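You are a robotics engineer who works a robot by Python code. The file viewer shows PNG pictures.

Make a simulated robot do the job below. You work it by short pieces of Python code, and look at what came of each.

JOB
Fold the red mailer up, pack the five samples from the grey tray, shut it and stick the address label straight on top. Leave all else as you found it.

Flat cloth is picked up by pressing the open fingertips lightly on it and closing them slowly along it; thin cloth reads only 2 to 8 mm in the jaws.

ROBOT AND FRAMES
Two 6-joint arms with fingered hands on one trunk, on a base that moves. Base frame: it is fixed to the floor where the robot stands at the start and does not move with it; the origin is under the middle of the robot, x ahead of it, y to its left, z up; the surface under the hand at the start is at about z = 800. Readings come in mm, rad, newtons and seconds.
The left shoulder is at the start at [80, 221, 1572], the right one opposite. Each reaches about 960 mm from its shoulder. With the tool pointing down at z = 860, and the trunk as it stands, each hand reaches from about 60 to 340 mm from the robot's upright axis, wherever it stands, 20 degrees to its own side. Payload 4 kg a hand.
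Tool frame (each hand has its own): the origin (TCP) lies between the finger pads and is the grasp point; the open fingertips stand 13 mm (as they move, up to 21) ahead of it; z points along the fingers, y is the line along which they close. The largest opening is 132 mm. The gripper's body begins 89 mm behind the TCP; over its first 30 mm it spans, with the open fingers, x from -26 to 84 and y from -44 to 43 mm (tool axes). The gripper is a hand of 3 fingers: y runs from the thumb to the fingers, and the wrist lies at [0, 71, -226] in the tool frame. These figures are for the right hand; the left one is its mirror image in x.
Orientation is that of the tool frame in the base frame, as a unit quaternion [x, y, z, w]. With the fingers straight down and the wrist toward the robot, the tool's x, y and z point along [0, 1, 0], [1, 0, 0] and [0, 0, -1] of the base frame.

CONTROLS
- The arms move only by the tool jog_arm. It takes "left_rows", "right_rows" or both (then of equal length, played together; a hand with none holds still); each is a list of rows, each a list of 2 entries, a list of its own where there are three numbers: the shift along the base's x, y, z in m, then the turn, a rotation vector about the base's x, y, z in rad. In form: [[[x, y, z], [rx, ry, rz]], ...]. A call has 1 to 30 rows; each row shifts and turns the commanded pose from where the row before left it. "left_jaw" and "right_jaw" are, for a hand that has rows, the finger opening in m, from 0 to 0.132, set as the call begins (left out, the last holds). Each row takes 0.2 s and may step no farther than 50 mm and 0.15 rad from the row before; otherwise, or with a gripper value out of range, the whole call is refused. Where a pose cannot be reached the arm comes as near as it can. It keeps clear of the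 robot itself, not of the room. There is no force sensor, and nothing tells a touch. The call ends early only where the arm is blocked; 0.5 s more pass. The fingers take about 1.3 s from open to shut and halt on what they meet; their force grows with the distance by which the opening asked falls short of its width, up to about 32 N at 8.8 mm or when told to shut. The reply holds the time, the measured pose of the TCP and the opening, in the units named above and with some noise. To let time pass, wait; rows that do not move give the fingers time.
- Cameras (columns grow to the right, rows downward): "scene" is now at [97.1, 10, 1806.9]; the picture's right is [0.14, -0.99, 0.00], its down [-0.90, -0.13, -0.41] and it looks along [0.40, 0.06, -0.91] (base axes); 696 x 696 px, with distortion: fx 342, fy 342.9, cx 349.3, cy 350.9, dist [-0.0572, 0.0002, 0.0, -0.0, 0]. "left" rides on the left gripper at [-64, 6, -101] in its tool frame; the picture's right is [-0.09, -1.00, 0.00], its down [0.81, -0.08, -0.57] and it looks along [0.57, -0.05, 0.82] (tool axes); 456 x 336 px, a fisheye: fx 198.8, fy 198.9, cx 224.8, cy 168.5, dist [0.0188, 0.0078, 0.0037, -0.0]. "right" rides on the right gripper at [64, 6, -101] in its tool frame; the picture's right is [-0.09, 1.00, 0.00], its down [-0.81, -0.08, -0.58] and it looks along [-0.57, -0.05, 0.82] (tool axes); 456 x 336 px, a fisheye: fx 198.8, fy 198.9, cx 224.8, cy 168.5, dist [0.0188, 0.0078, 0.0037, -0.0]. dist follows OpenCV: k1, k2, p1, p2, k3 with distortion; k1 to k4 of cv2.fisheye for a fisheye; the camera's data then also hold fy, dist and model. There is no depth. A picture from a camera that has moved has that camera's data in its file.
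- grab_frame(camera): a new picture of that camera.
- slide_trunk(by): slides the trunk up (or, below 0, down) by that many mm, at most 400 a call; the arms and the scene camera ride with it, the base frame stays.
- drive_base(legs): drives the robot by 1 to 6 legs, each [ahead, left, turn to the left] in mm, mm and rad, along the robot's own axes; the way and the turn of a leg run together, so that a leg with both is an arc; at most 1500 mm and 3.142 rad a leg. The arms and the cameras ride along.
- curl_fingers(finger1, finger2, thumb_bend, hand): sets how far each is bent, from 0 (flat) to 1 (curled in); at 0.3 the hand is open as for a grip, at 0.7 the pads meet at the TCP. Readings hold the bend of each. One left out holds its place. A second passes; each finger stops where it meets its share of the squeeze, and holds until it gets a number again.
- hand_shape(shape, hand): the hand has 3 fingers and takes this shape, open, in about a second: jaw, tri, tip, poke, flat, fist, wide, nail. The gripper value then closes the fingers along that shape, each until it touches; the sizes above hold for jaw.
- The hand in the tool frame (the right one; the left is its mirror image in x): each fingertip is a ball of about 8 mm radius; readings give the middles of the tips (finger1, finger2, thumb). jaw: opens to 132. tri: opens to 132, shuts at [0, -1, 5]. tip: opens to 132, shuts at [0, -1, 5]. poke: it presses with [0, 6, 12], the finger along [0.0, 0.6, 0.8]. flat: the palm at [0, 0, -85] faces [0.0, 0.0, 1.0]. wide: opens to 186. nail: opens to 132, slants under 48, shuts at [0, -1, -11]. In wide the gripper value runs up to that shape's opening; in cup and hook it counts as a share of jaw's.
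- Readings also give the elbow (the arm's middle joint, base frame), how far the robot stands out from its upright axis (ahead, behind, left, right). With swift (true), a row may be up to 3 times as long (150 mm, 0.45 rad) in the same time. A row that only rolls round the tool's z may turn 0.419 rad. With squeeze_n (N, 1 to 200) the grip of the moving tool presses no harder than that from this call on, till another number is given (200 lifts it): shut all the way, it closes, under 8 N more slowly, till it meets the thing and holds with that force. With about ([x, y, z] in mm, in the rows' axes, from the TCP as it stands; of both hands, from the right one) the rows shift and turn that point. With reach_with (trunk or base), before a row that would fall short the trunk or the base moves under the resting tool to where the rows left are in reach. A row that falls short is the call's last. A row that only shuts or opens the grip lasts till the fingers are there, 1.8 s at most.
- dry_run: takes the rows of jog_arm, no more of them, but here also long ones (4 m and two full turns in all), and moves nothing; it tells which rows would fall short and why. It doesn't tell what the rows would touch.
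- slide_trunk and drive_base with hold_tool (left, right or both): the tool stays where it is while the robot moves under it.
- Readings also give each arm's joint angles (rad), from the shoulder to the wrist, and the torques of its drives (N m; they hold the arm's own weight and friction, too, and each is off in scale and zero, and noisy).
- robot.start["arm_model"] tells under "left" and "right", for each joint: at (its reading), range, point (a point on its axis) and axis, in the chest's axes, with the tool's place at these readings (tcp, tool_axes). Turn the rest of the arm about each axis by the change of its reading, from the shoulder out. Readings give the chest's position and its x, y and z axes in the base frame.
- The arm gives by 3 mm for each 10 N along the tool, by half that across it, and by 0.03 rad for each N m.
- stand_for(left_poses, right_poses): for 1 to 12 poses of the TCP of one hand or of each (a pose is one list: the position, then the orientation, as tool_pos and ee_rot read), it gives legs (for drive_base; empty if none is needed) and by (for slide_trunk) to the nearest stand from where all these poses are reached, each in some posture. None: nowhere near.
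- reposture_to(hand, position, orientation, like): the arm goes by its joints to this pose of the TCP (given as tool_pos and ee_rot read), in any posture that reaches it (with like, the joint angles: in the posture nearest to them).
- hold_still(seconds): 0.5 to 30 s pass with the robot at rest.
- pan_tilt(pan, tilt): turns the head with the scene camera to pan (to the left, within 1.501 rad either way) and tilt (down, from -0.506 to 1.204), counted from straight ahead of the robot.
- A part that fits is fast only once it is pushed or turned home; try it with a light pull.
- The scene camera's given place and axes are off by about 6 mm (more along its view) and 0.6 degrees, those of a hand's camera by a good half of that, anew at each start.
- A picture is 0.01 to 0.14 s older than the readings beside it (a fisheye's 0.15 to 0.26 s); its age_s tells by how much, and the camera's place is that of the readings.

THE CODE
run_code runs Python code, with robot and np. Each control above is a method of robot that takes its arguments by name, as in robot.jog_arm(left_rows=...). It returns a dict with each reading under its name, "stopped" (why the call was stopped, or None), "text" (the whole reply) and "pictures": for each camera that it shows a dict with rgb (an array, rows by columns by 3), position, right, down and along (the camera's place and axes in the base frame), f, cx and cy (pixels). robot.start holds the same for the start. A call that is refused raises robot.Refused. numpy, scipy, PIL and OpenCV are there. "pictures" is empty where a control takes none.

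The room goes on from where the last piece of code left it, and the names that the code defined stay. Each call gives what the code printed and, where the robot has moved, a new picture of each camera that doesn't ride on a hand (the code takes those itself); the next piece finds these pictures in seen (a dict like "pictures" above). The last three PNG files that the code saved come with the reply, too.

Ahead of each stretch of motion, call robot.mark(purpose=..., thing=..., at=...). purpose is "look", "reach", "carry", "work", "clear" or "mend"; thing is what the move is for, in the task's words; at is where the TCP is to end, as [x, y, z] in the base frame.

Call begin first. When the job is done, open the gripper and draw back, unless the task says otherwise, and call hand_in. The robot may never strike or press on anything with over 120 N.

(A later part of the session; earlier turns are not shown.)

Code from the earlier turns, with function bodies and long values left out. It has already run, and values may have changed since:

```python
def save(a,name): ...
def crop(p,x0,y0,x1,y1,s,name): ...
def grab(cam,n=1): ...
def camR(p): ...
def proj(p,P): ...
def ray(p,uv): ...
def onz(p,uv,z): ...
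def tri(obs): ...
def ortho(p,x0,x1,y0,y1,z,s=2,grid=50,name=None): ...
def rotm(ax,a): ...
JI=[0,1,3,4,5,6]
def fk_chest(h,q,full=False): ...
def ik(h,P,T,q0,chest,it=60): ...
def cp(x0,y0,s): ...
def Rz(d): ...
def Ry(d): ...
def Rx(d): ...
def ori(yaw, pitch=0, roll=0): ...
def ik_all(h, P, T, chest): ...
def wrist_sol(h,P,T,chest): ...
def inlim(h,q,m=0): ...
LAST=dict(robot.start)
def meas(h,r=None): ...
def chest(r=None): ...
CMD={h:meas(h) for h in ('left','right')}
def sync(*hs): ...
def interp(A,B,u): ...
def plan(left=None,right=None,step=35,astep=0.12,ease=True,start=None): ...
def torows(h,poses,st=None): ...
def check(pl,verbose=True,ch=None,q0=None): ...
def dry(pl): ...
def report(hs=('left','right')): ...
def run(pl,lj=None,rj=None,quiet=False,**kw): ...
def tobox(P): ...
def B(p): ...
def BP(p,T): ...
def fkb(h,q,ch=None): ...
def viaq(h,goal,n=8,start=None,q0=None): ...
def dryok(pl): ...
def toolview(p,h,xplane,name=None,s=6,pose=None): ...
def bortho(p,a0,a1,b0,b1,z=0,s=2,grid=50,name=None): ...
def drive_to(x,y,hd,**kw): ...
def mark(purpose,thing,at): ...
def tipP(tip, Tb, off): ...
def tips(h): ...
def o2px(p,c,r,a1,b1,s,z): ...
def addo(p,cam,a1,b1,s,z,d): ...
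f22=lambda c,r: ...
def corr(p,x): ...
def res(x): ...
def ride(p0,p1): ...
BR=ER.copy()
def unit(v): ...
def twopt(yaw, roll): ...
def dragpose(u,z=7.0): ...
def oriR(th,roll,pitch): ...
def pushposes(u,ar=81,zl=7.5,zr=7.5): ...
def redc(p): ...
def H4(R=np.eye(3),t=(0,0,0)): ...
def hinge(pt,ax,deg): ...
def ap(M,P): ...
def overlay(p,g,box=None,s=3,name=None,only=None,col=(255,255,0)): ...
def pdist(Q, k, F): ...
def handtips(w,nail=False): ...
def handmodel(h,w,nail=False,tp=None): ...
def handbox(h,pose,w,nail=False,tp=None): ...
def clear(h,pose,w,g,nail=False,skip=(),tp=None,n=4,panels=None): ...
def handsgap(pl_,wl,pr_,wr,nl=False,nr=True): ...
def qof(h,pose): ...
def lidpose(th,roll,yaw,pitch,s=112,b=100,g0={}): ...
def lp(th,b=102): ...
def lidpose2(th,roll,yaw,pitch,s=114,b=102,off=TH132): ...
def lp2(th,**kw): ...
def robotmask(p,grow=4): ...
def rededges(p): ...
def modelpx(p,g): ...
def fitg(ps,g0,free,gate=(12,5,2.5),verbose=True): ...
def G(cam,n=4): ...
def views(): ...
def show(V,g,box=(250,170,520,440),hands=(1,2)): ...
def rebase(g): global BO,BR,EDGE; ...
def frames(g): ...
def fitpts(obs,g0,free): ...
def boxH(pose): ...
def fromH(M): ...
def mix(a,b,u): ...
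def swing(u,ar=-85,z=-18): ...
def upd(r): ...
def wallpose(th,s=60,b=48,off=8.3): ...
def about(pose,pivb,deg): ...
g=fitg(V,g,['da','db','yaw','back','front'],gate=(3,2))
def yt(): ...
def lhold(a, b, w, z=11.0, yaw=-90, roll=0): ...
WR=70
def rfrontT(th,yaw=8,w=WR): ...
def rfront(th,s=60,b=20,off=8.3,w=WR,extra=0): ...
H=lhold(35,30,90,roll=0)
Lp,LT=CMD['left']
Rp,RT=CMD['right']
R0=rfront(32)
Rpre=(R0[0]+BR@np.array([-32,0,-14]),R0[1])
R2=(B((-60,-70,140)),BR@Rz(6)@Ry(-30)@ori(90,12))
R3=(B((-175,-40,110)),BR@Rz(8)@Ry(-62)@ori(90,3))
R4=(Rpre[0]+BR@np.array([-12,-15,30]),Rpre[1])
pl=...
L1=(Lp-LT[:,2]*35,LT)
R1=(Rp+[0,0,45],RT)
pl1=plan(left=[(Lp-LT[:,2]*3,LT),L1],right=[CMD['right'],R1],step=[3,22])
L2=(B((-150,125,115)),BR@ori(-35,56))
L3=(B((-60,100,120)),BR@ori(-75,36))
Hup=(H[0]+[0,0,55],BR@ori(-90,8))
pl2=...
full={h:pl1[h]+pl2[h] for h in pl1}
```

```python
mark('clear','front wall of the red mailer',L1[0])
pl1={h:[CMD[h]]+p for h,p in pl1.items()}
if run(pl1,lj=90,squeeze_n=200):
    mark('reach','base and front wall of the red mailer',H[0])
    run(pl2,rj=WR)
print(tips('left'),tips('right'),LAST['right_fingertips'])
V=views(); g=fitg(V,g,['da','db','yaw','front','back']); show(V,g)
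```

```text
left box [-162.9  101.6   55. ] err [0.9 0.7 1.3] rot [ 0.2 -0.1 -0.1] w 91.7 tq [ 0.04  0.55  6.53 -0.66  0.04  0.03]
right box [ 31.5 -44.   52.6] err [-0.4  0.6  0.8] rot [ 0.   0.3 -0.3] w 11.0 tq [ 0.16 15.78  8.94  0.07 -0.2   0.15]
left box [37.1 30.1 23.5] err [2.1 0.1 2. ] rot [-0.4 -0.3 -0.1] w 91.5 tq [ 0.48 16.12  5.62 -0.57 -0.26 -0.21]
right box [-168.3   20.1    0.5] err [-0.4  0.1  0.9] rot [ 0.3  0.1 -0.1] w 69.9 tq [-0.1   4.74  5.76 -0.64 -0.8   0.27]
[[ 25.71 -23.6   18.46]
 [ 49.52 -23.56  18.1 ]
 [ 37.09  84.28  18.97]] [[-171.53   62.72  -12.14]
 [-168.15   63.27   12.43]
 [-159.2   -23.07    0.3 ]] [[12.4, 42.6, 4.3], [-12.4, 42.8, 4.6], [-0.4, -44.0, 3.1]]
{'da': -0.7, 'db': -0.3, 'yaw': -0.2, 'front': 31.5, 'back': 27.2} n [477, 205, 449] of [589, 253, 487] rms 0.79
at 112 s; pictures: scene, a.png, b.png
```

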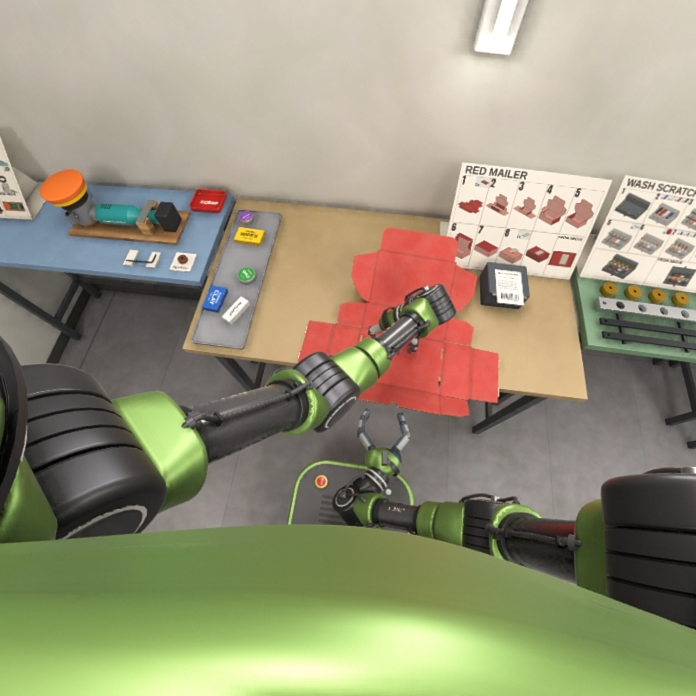

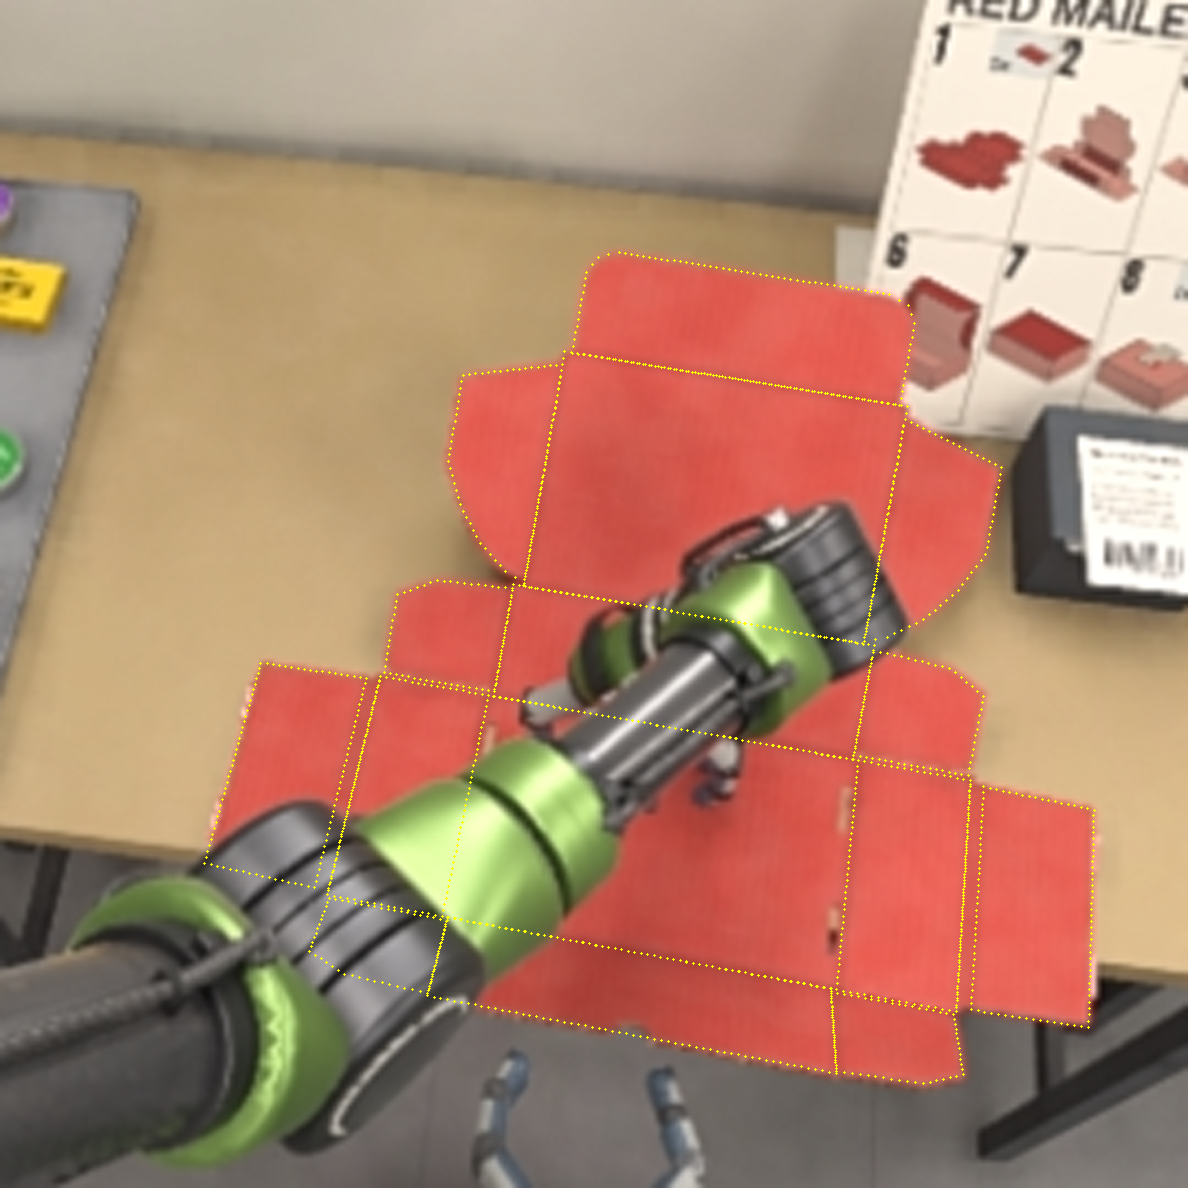

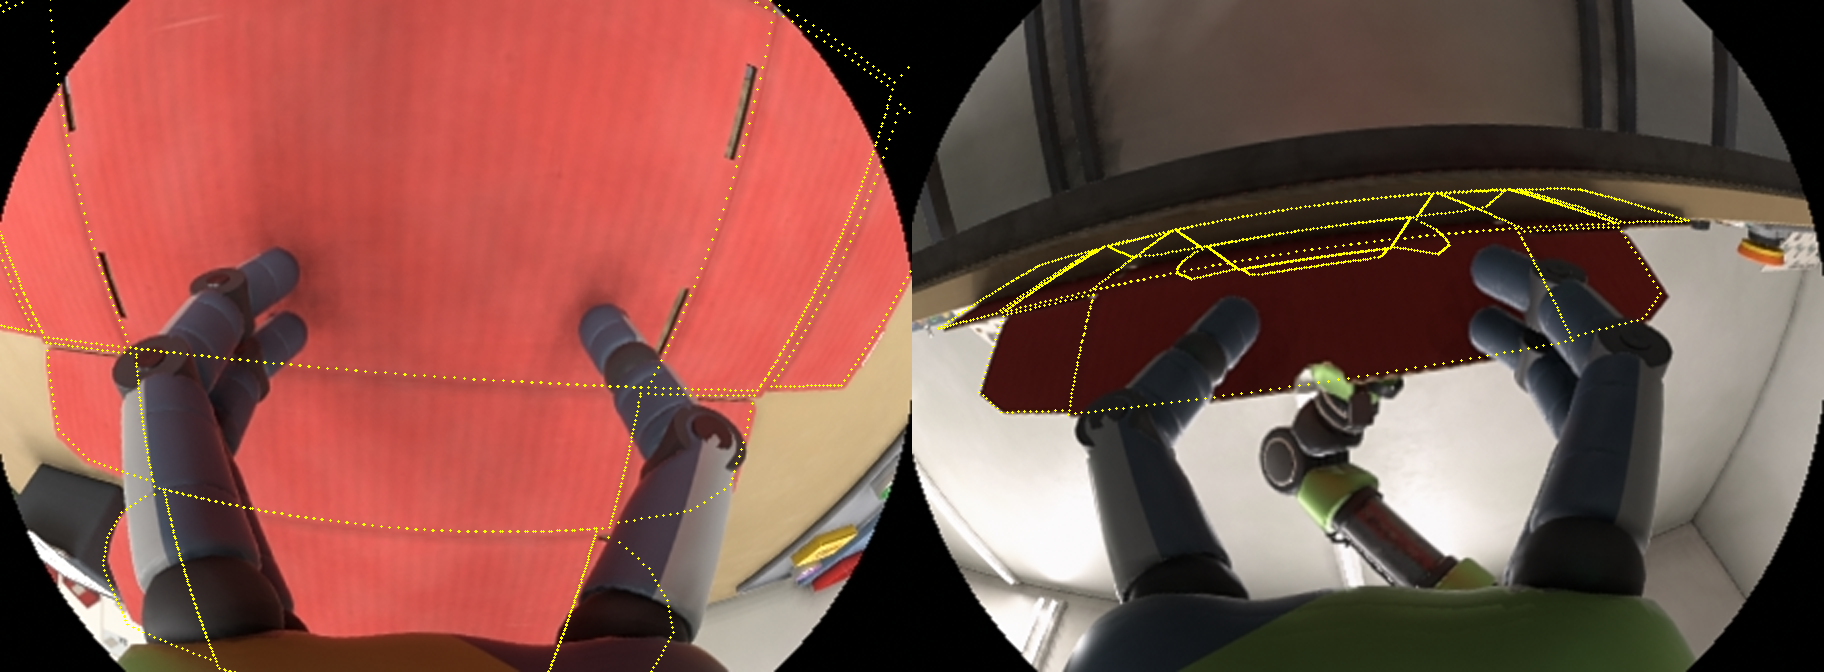

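```python
LH=(CMD['left'][0]+[0,0,-15.5],CMD['left'][1])
mark('work','hold the base of the red mailer',LH[0])
pl=plan(left=[(CMD['left'][0]+[0,0,-7],LH[1]),LH],right=[interp(Rpre,rfront(31),0.6),rfront(30)],step=[12,5])
run(pl); print(tips('left'),LAST['left_fingertips'])
```

```text
left box [35.4 29.5 16.2] err [ 0.4 -0.5 10.2] rot [-0.4 -0.4 -0.3] w 87.7 tq [0.09 8.65 1.69 0.33 1.11 0.24]
right box [-135.8   21.8   11.6] err [ 0.9  1.8 -0.1] rot [ 0.2  0.3 -0. ] w 69.4 tq [ 1.52  4.3   6.27 -0.98 -0.67  0.23]
[[ 23.08 -23.38  12.03]
 [ 47.08 -23.99  11.82]
 [ 35.48  83.67  11.66]] [[-12.1, 52.9, 4.4], [11.9, 53.4, 4.8], [-0.2, -54.2, 4.2]]
at 114 s; pictures: scene
```

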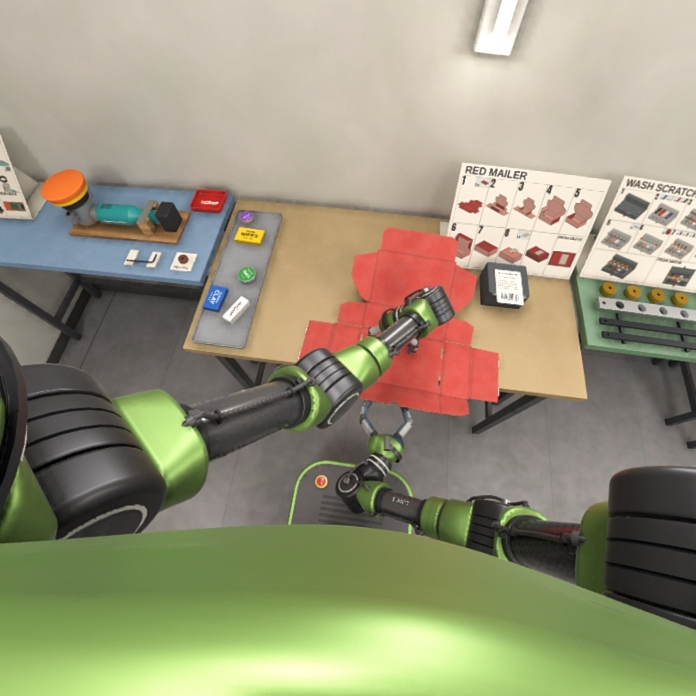

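```python
mark('work','fold the front wall of the red mailer',rfront(140)[0])
run(plan(right=[rfront(t) for t in np.arange(40,101,10)],step=10))
V=views(); g=fitg(V,{**g,'front':100},['da','db','yaw','front']); show(V,g)
```

```text
right box [-91.8  20.2  56.3] err [-0.5  0.2  2.8] rot [ 0.3 -0.2 -0.2] w 70.3 tq [ 1.77  5.59  8.04 -1.78 -0.32  0.41]
{'da': 0.6, 'db': -2.5, 'yaw': 0.6, 'front': 95.8} n [443, 231, 494] of [551, 280, 502] rms 0.66
at 116 s; pictures: scene, a.png, b.png
```

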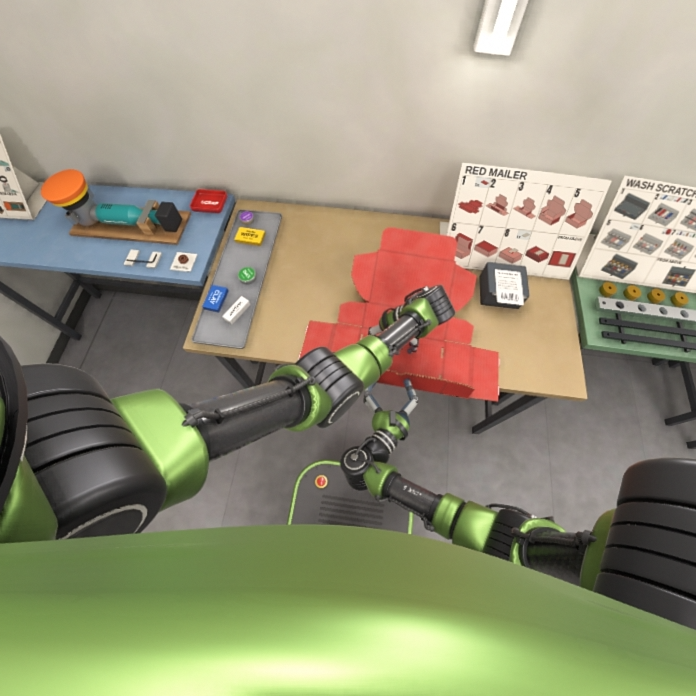

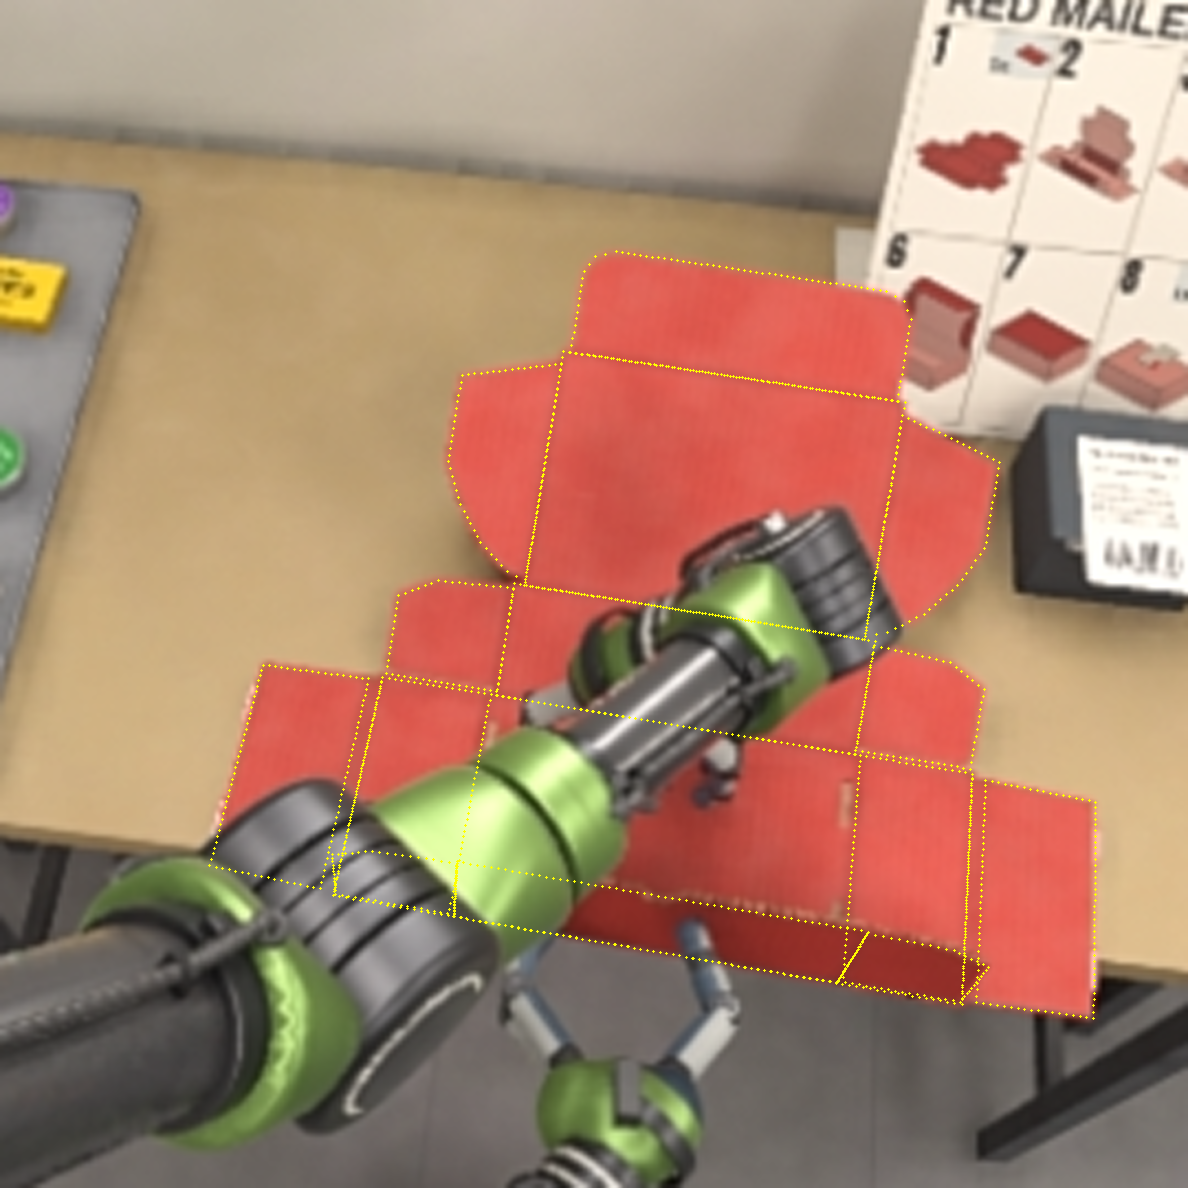

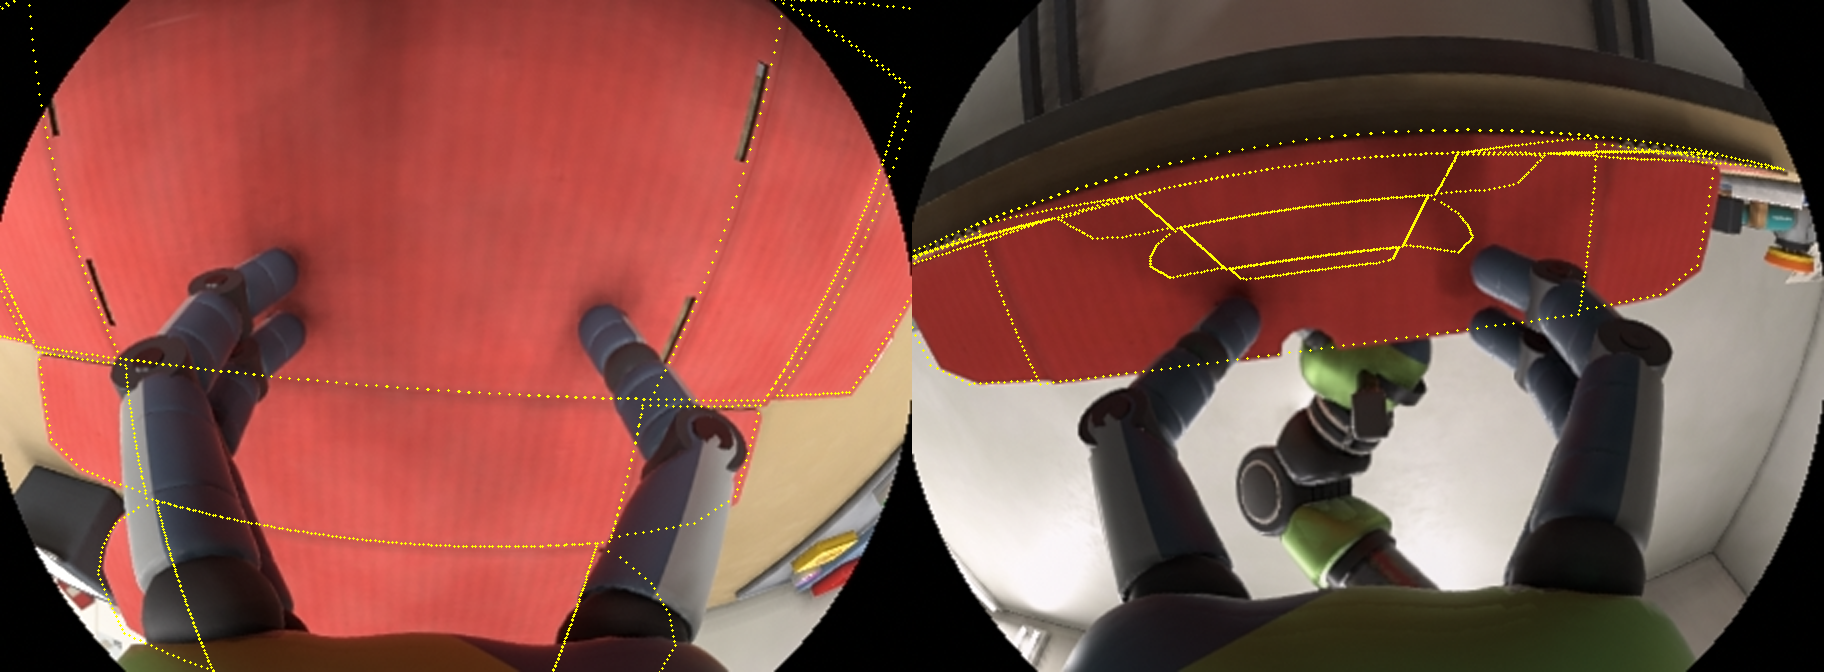

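```python
run(plan(right=[rfront(t) for t in np.arange(110,146,9)],step=10))
V=views(); g=fitg(V,{**g,'front':140},['da','db','yaw','front']); show(V,g)
```

```text
right box [-57.5  18.3  53.8] err [-1.2 -1.7  4.3] rot [-0.  -0.1 -0.3] w 70.0 tq [ 2.08  5.76  7.45 -0.79 -0.01  0.12]
{'da': 2.8, 'db': -1.0, 'yaw': 0.2, 'front': 132.1} n [441, 733, 528] of [550, 890, 557] rms 0.92
at 118 s; pictures: scene, a.png, b.png
```

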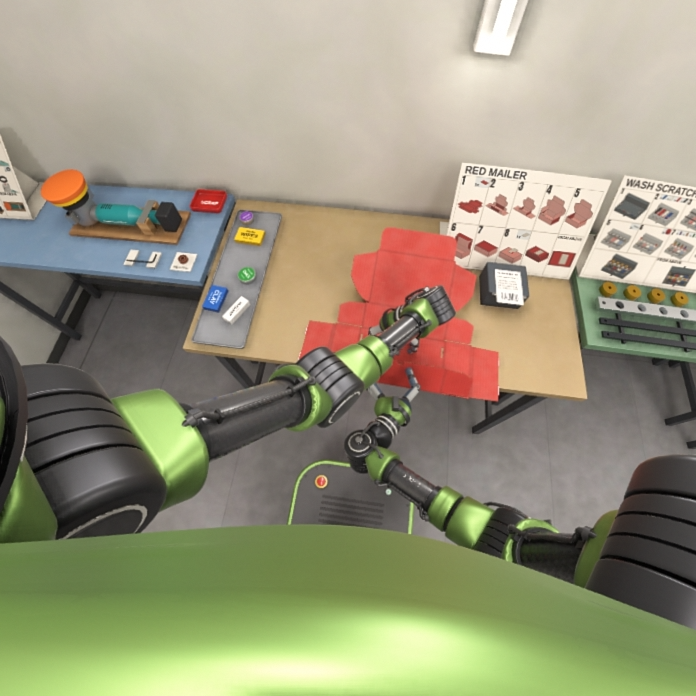

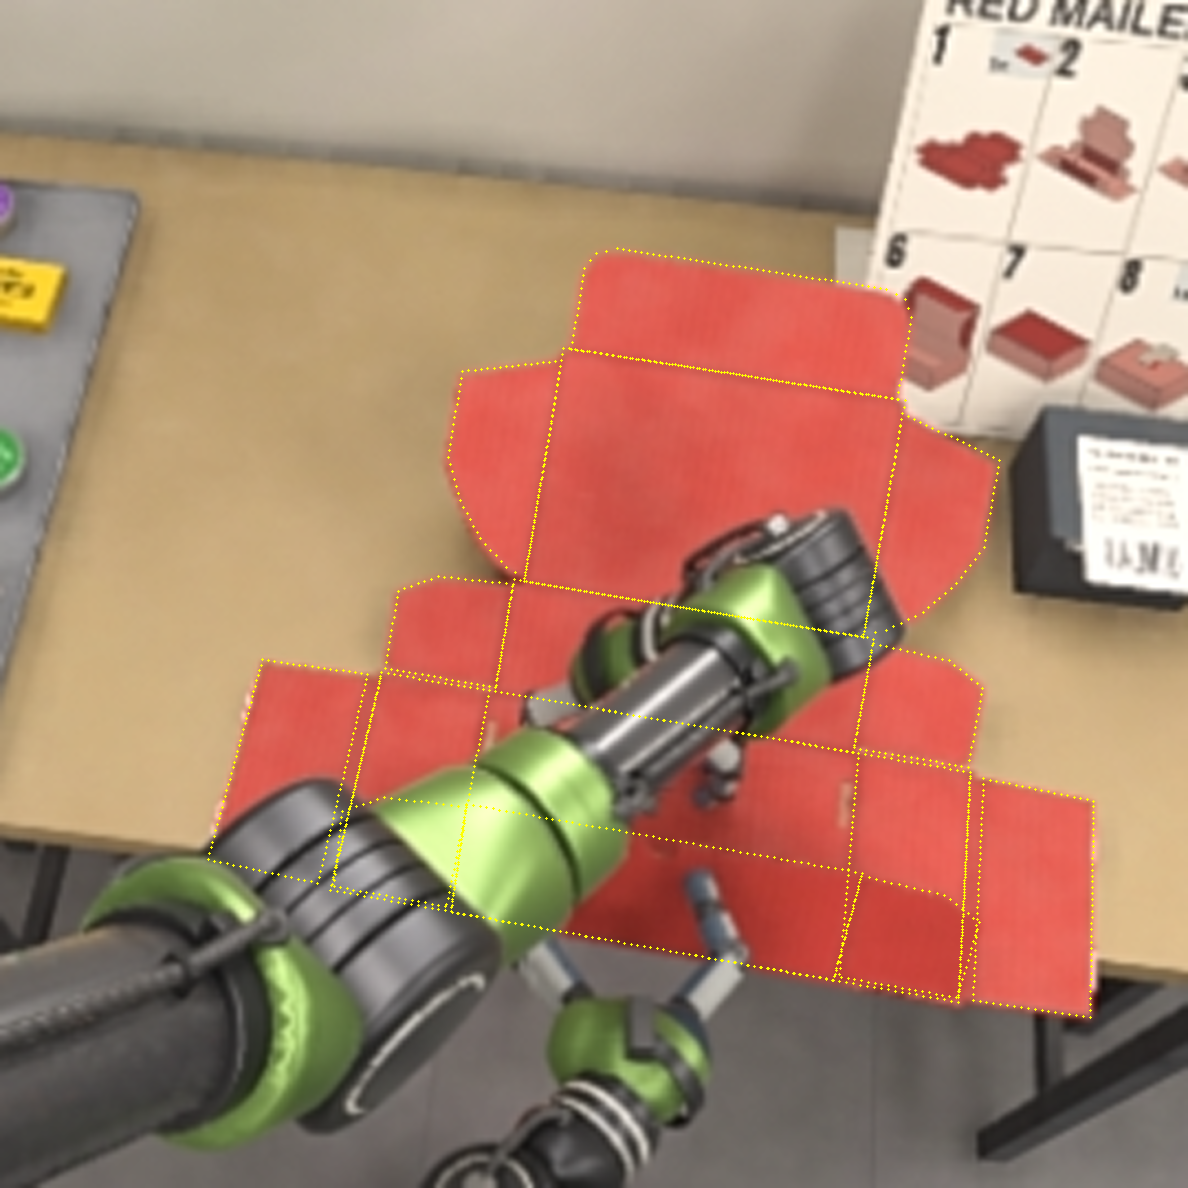

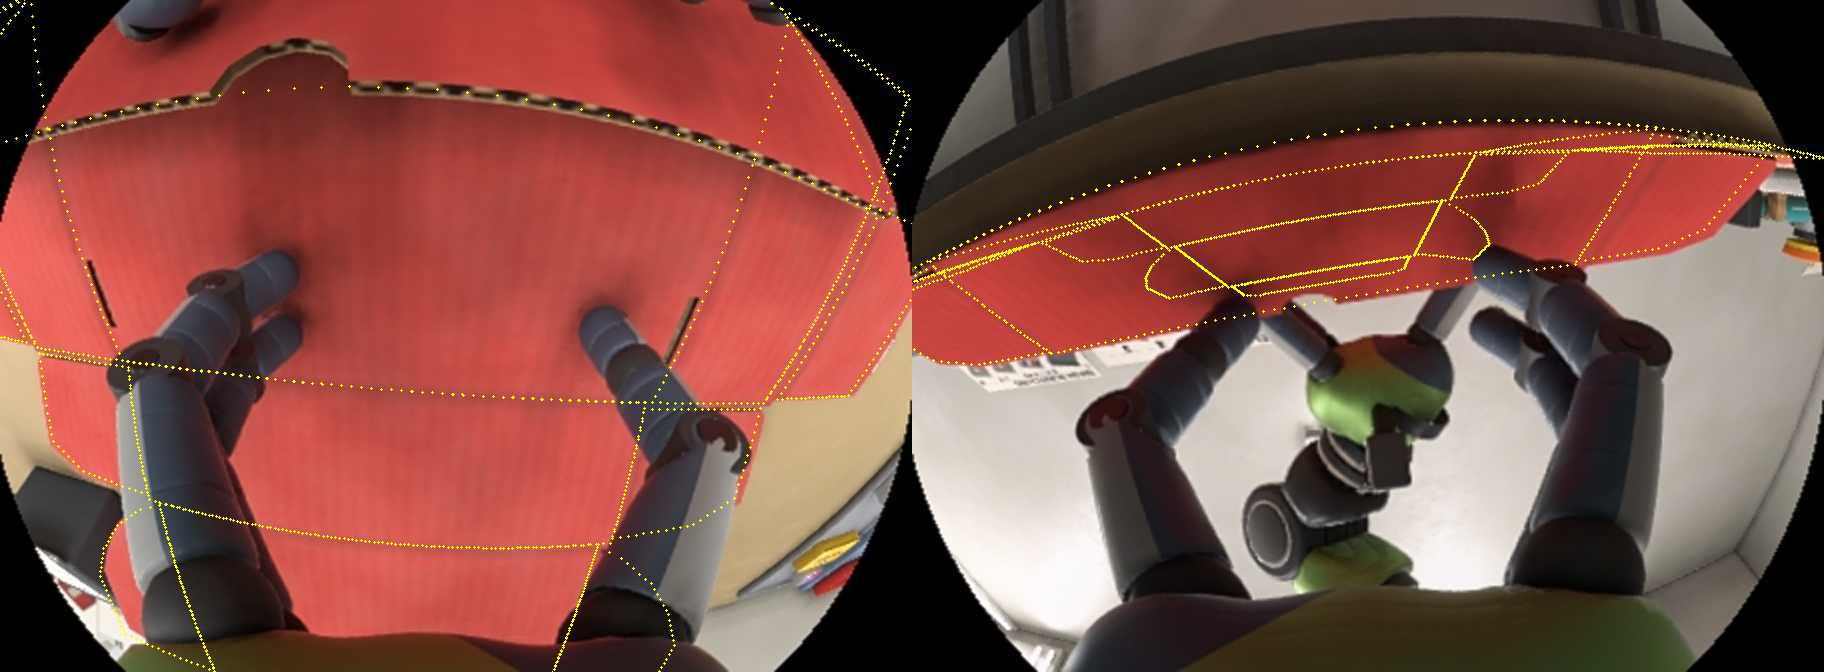

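```python
run(plan(right=[rfront(t) for t in (125,110,95,84)],step=14))
V=views(); g=fitg(V,{**g,'front':88},['da','db','yaw','front']); show(V,g)
print(clear('right',meas('right'),WR,g,n=2))
```

```text
right box [-104.7   19.6   51. ] err [ 0.4 -0.4  2.6] rot [ 0.2 -0.2 -0.1] w 69.7 tq [ 0.47  3.77  7.44 -0.97 -0.54  0.23]
{'da': 0.6, 'db': -2.4, 'yaw': 0.6, 'front': 81.4} n [445, 236, 492] of [553, 319, 512] rms 0.63
[('front/thtip', -1.9), ('base/f1tip', 37.2)]
at 120 s; pictures: scene, a.png, b.png
```

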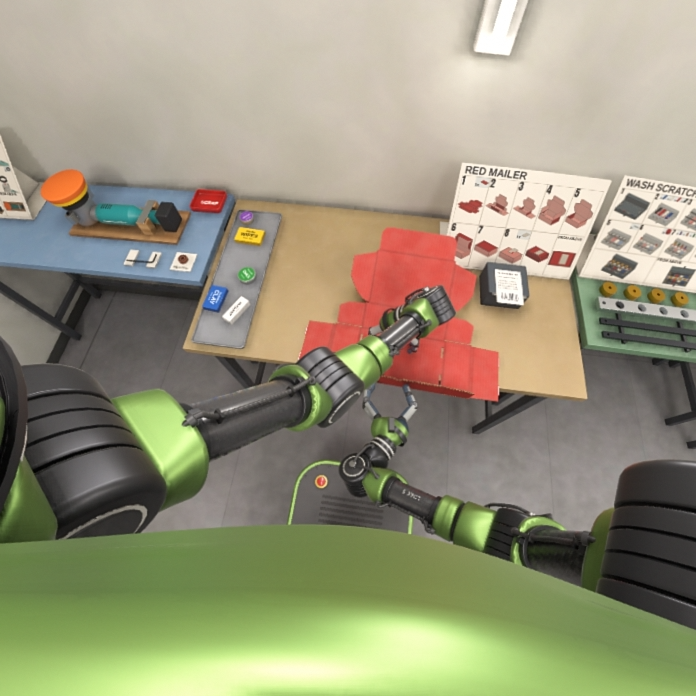

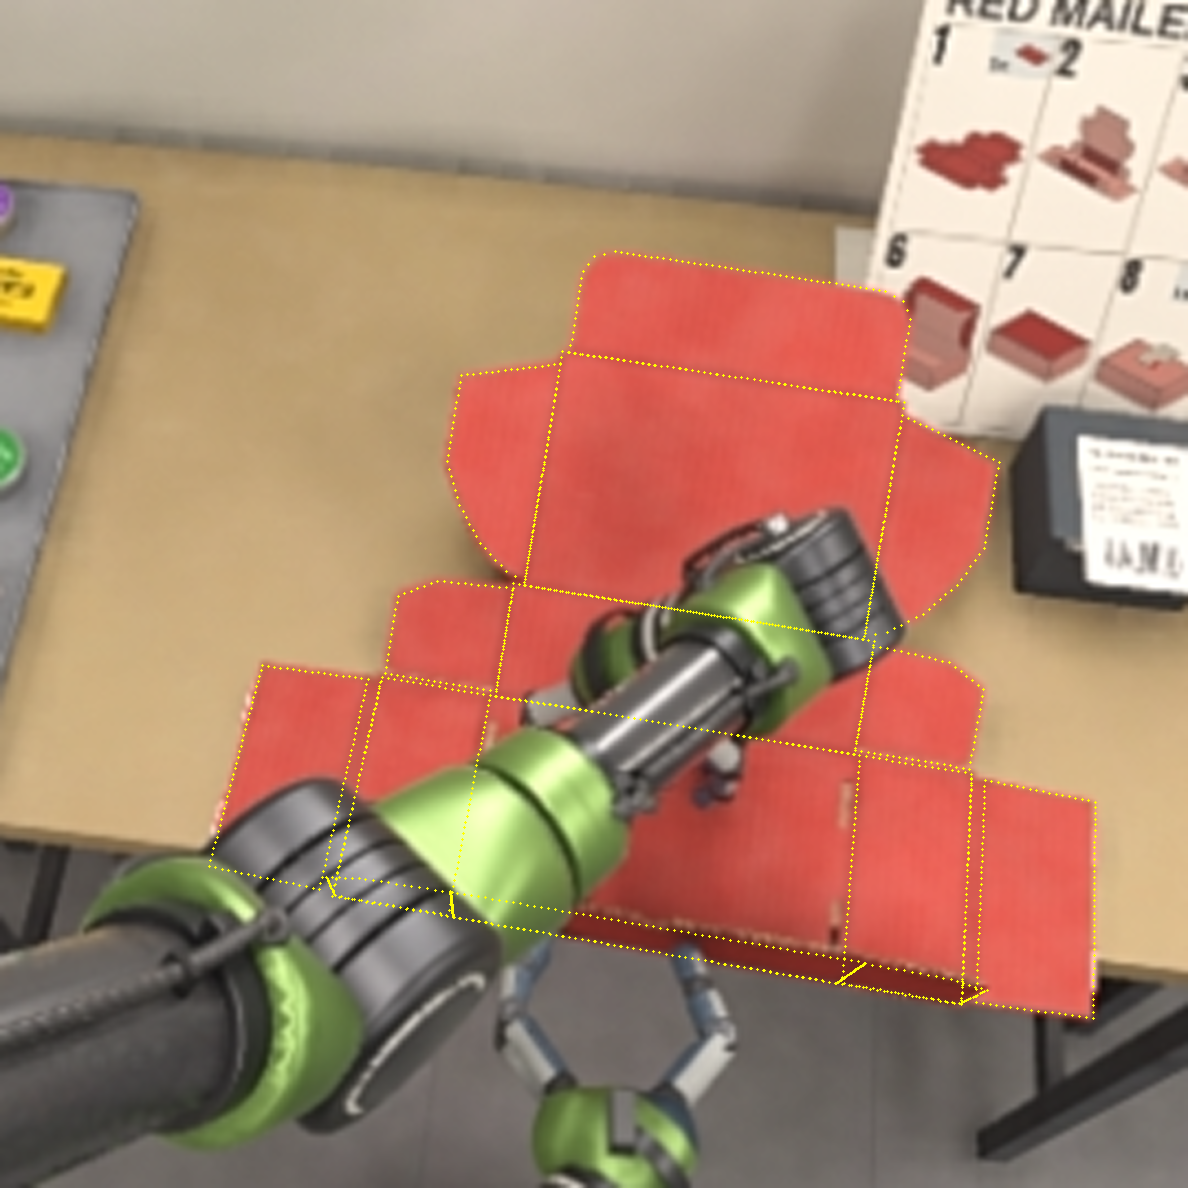

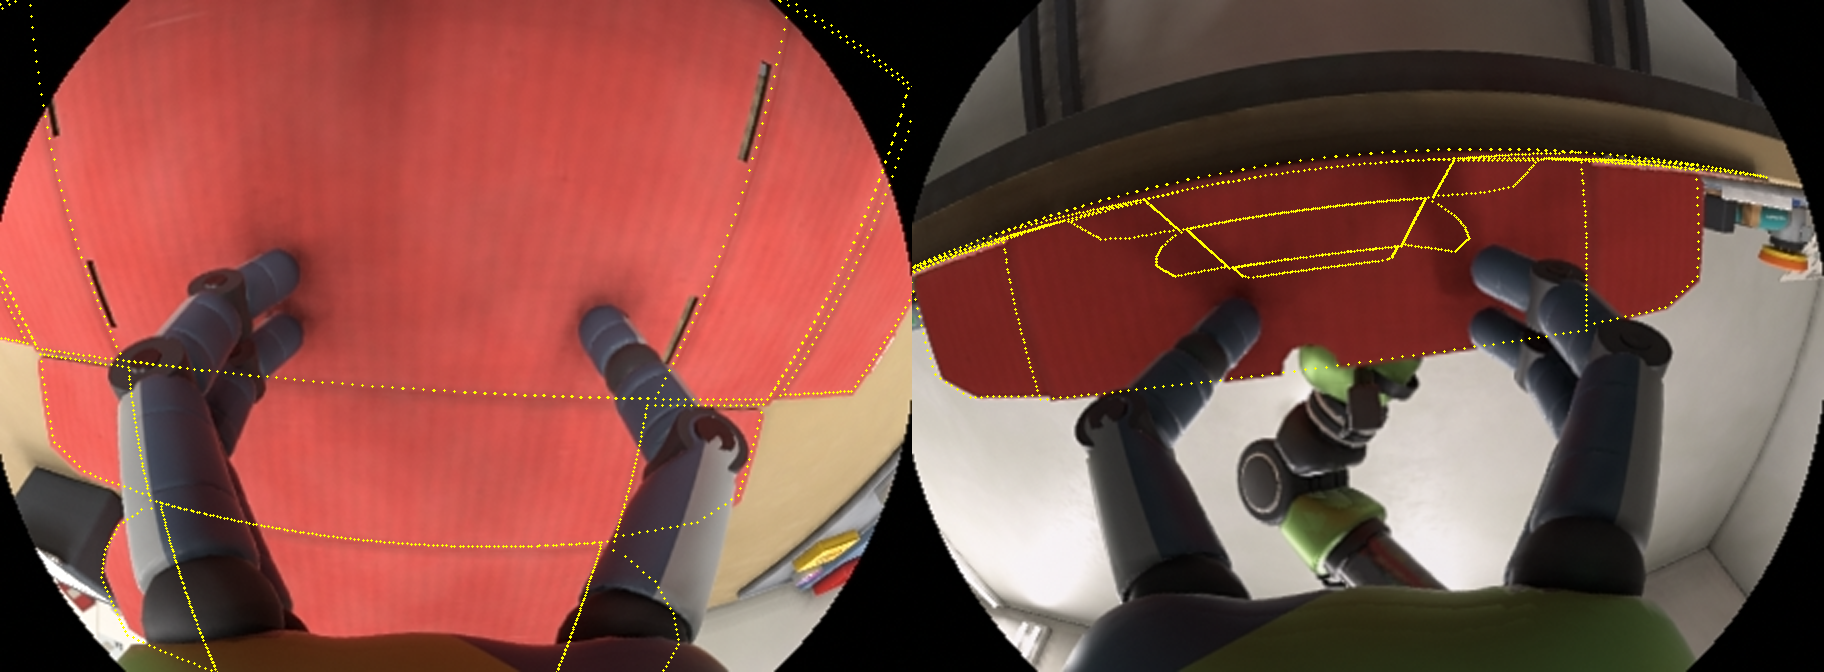

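```python
run(plan(right=[rfront(t) for t in (72,58)],step=14))
V=views(); g=fitg(V,{**g,'front':64},['da','db','yaw','front']); show(V,g)
print(clear('right',meas('right'),WR,g,n=2))
```

```text
right box [-121.    22.6   37.3] err [1.5 2.6 2.5] rot [ 0.1  0.2 -0.1] w 70.0 tq [ 0.1   3.4   7.26 -0.81 -0.67  0.23]
{'da': -0.3, 'db': -2.1, 'yaw': 0.5, 'front': 64.1} n [454, 237, 578] of [562, 323, 586] rms 0.78
[('front/thtip', 2.6), ('base/thtip', 36.8)]
at 121 s; pictures: scene, a.png, b.png
```

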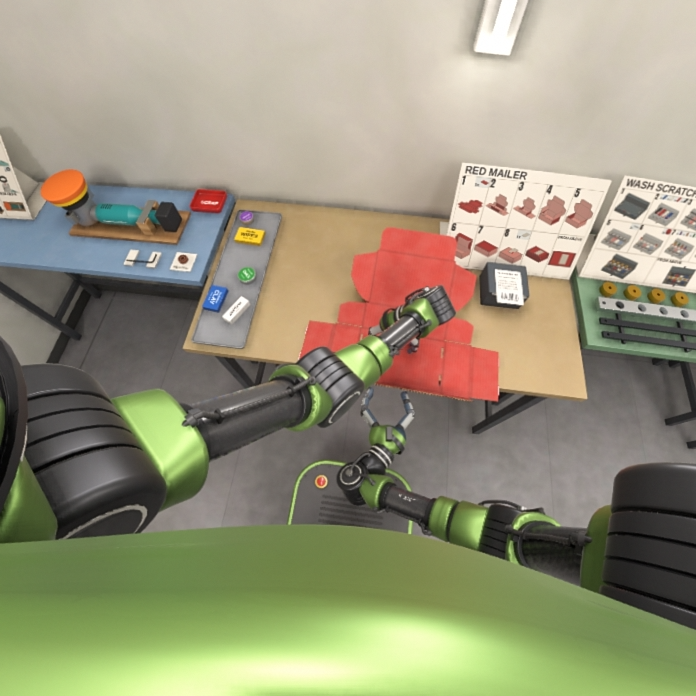

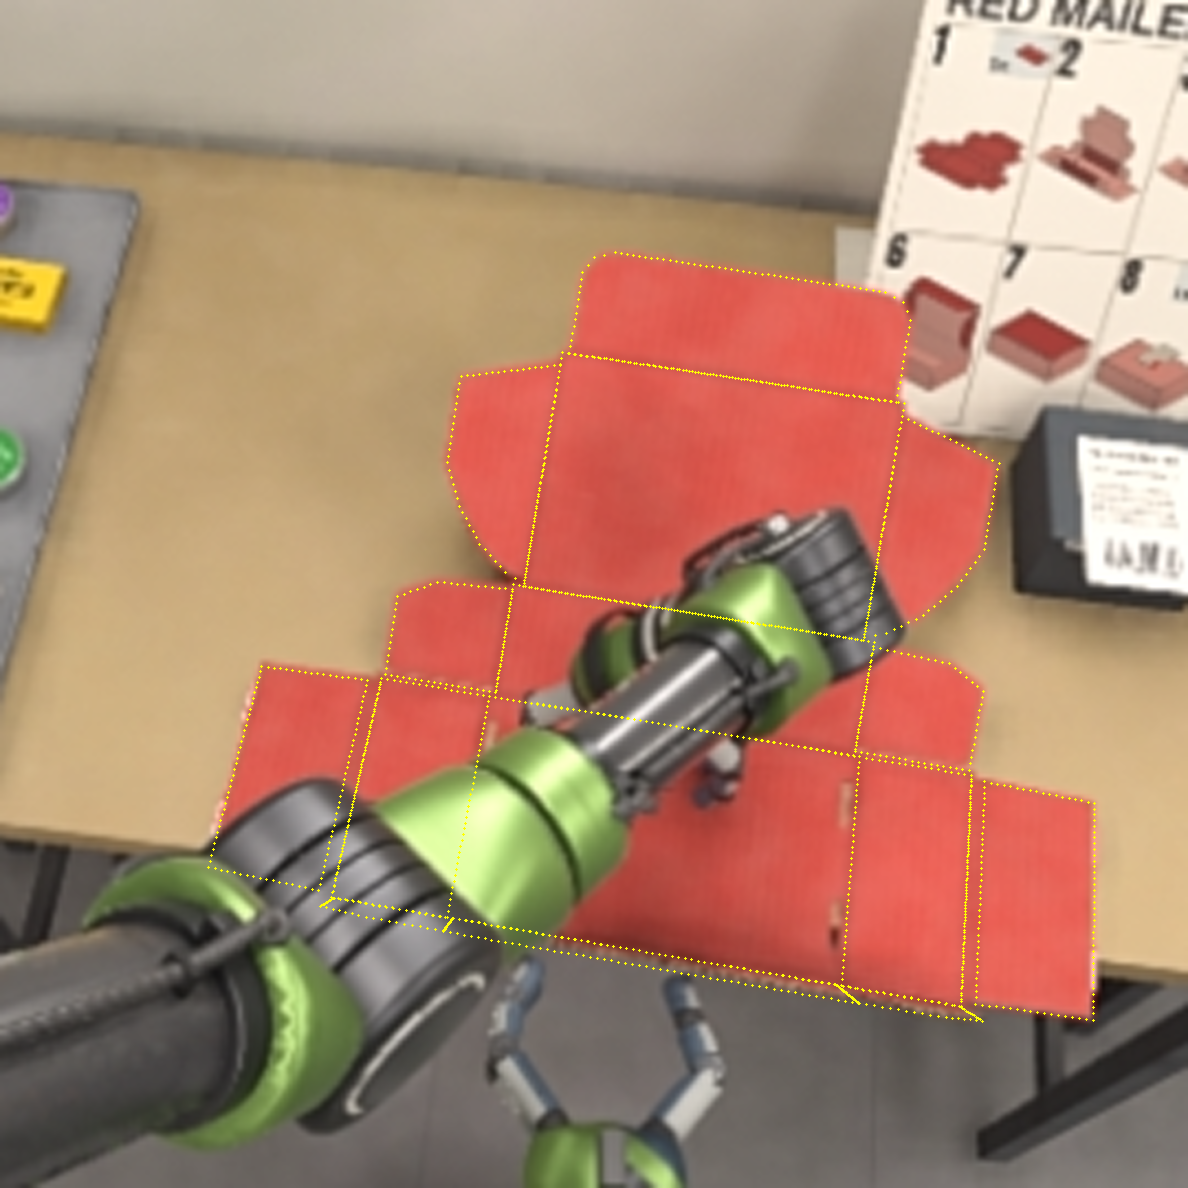

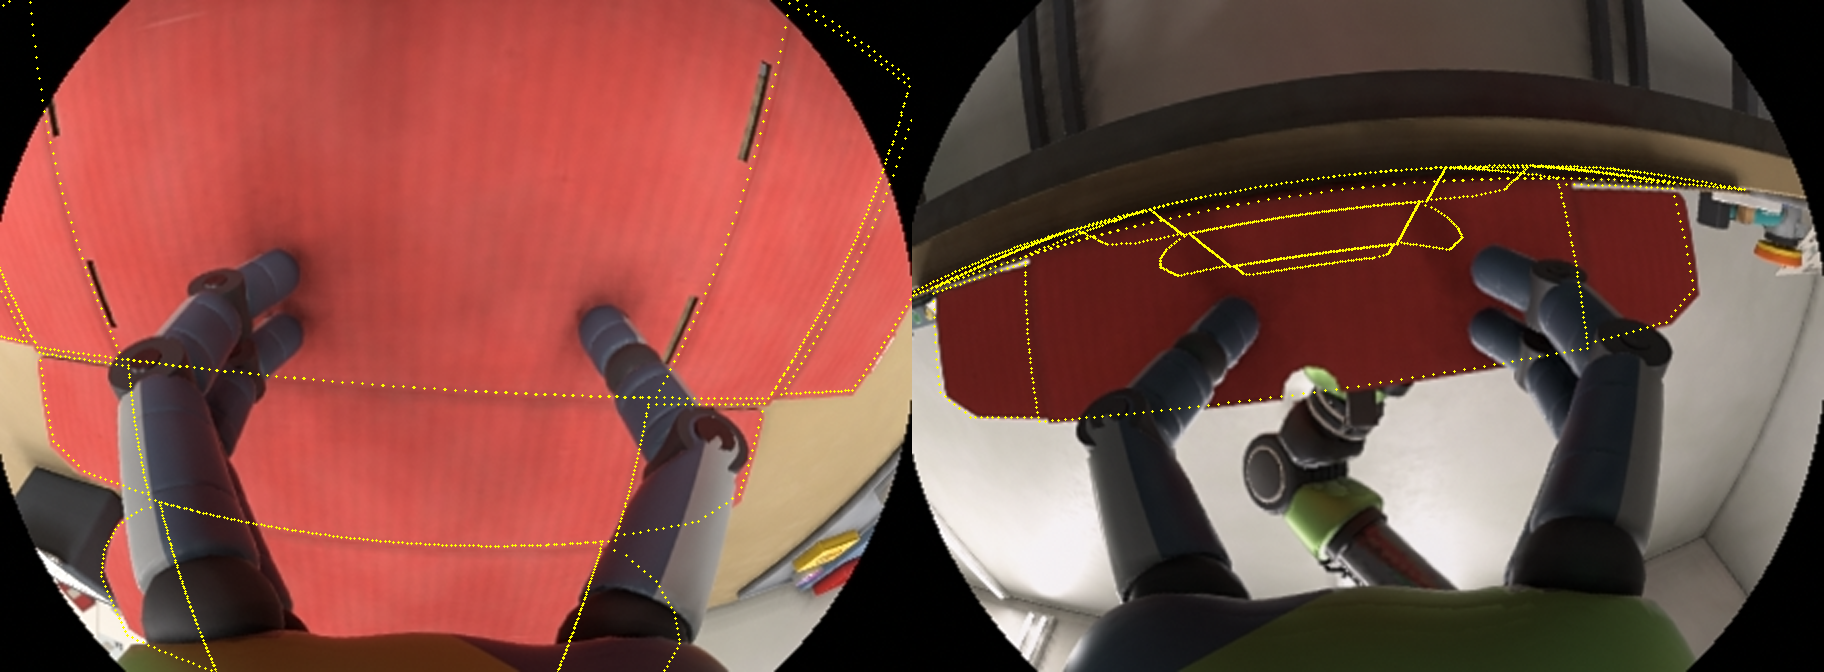

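```python
def rfront2(th,extra=0):
    u=np.interp(th,[120,170],[0,1]); yaw=8-5*u; s=58+7*u
    F=frames({'front':th})['front']; Tb=rfrontT(th,yaw=yaw); tp=np.array(handtips(WR))@Tb.T
    L=tp@F[:3,:3]
    loc=np.array([-80-s-L[:,0].min(),20,-8.3-L[:,2].max()+extra])
    return BP(ap(F,loc),Tb)
ths=list(np.arange(70,171,10))+[176]
path=[rfront2(t) for t in ths]
for t,p_ in zip(ths,path): print(t,tobox(p_[0]).round(),handsgap(CMD['left'],90,p_,WR),clear('right',p_,WR,{'front':t,'back':27},n=5)[1:],clear('right',p_,WR,{'front':t},n=1,skip=('f1tip','thtip','f2tip','f1mid','thmid','f2mid','f1prox','thprox')))
pl=plan(right=path,step=14); check(pl)
mark('work','crease the front wall of the red mailer flat',path[-1][0])
run(pl); print(tips('right'))
V=views(); g=fitg(V,{**g,'front':168},['front']); show(V,g)
```

```text
70 [-115.   20.   40.] (85, 'cam', 'f2tip') [('base/thtip', 35.1), ('efL/f2tip', 49.8), ('table/thtip', 60.3), ('outL/f1tip', 67.5)] [('front/f2prox', 53.1)]
80 [-108.   20.   45.] (78, 'cam', 'f2tip') [('base/f1tip', 34.6), ('efL/f2tip', 50.5), ('table/thtip', 58.1), ('outL/f1tip', 66.3)] [('front/f2prox', 58.4)]
90 [-100.   20.   49.] (70, 'cam', 'f2tip') [('base/f1tip', 32.7), ('efL/f2tip', 51.1), ('table/thtip', 55.5), ('outL/f1tip', 65.2)] [('front/f2prox', 63.1)]
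100 [-92.  20.  52.] (62, 'cam', 'f2tip') [('base/f1tip', 31.1), ('efL/f2tip', 51.8), ('table/thtip', 52.6), ('outL/f1tip', 64.3)] [('front/f2prox', 66.4)]
110 [-82.  20.  53.] (55, 'cam', 'f2tip') [('base/f1tip', 29.9), ('table/f1tip', 47.9), ('efL/f1tip', 51.9), ('outL/f1tip', 63.6)] [('front/f2prox', 67.7)]
120 [-73.  20.  53.] (50, 'cam', 'f2tip') [('base/f1tip', 29.2), ('table/f1tip', 41.5), ('efL/f1tip', 51.0), ('outL/f1tip', 62.0)] [('front/f2prox', 66.9)]
130 [-63.  20.  51.] (45, 'cam', 'f2tip') [('base/f1tip', 28.4), ('table/f1tip', 35.3), ('efL/f1tip', 49.3), ('outL/f1mid', 59.6)] [('front/f2prox', 64.2)]
140 [-53.  20.  47.] (42, 'cam', 'f2tip') [('base/f1tip', 26.1), ('table/f1tip', 29.9), ('efL/f1tip', 47.8), ('outL/f1mid', 56.3)] [('front/f2prox', 60.8)]
150 [-45.  20.  42.] (43, 'cam', 'f2tip') [('base/f1tip', 22.6), ('table/f1tip', 25.6), ('efL/f1mid', 45.8), ('outL/f1mid', 52.4)] [('front/f2prox', 56.8)]
160 [-36.  20.  36.] (36, 'f1mid', 'thtip') [('base/f1tip', 17.8), ('table/f1tip', 20.8), ('efL/f1mid', 43.5), ('outL/f1mid', 47.8)] [('front/f2prox', 52.2)]
170 [-28.  20.  28.] (29, 'f1mid', 'thtip') [('base/f1tip', 10.5), ('table/f1tip', 13.5), ('efL/f1mid', 38.9), ('outL/f1mid', 42.6)] [('front/palm', 45.7)]
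176 [-24.  20.  23.] (25, 'f1mid', 'thtip') [('base/f1tip', 4.6), ('table/f1tip', 7.6), ('efL/f1mid', 35.8), ('outL/f1mid', 39.2)] [('base/palm', 38.7)]
right 10 rows; q end [-0.95 -0.07  1.14 -1.28 -1.53  0.45] min [-1.29 -0.23  1.14 -1.34 -1.78  0.33] max [-0.95 -0.07  1.33 -1.27 -1.53  0.48] maxdq 0.06  
STOPPED stopped in row 10 (right hand): the arm was blocked; the commanded pose is now the measured one
clock: 123.9
left_tool_pos: [432.5, 73.5, 815.5]
left_ee_rot: [1.0, 0.025, 0.003, 0.004]
left_gripper_width: 89.6
left_shape: jaw
left_bend: [0.43, 0.43, 0.42]
left_fingertips: [[-12.2, 53.0, 4.1], [12.3, 52.0, 5.1], [0.1, -55.7, 4.0]]
left_joint angles: [-0.654, 0.565, 0.0, 0.759, -0.564, -1.73, -0.941]
left_joint torques: [0.63, 13.78, 0.22, 3.69, -0.4, 0.58, 0.17]
left_elbow: [159.5, 174.6, 1162.7]
right_tool_pos: [358.3, 64.8, 846.1]
right_ee_rot: [0.008, 0.777, 0.06, 0.627]
right_gripper_width: 69.4
right_shape: nail
right_bend: [0.5, 0.5, 0.48]
right_fingertips: [[11.0, 41.9, 2.3], [-11.7, 42.5, 2.0], [0.6, -43.6, 3.2]]
right_joint angles: [-1.011, -0.112, 0.0, 1.237, -1.293, -1.625, 0.415]
right_joint torques: [2.21, 2.58, 0.27, 3.92, 2.23, 1.3, -0.75]
right_elbow: [-0.7, -145.7, 1083.7]
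right joints allow a turn about the tool's z of: [2.443, -2.443]
trunk travel left (down, up): [-714.0, 126.0]
robot x, y, heading: [-97.9, 70.3, 0.106]
stands out: [580.0, 290.0, 321.0, 320.0]
chest position: [-95.2, 67.6, 1459.8]
chest axes: [[0.9947, 0.1025, -0.0017], [-0.1025, 0.9947, 0.0004], [0.0017, -0.0003, 1.0]]
head pan, tilt: [0.141, 1.147]
stopped in row 10 (right hand): the arm was blocked; the commanded pose is now the measured one
[[-33.17  66.46  39.25]
 [-28.72  64.81  61.46]
 [-29.05 -19.57  40.35]]
{'front': 145.2} n [192, 128, 296] of [548, 300, 607] rms 1.12
at 124 s; pictures: scene, a.png, b.png
```

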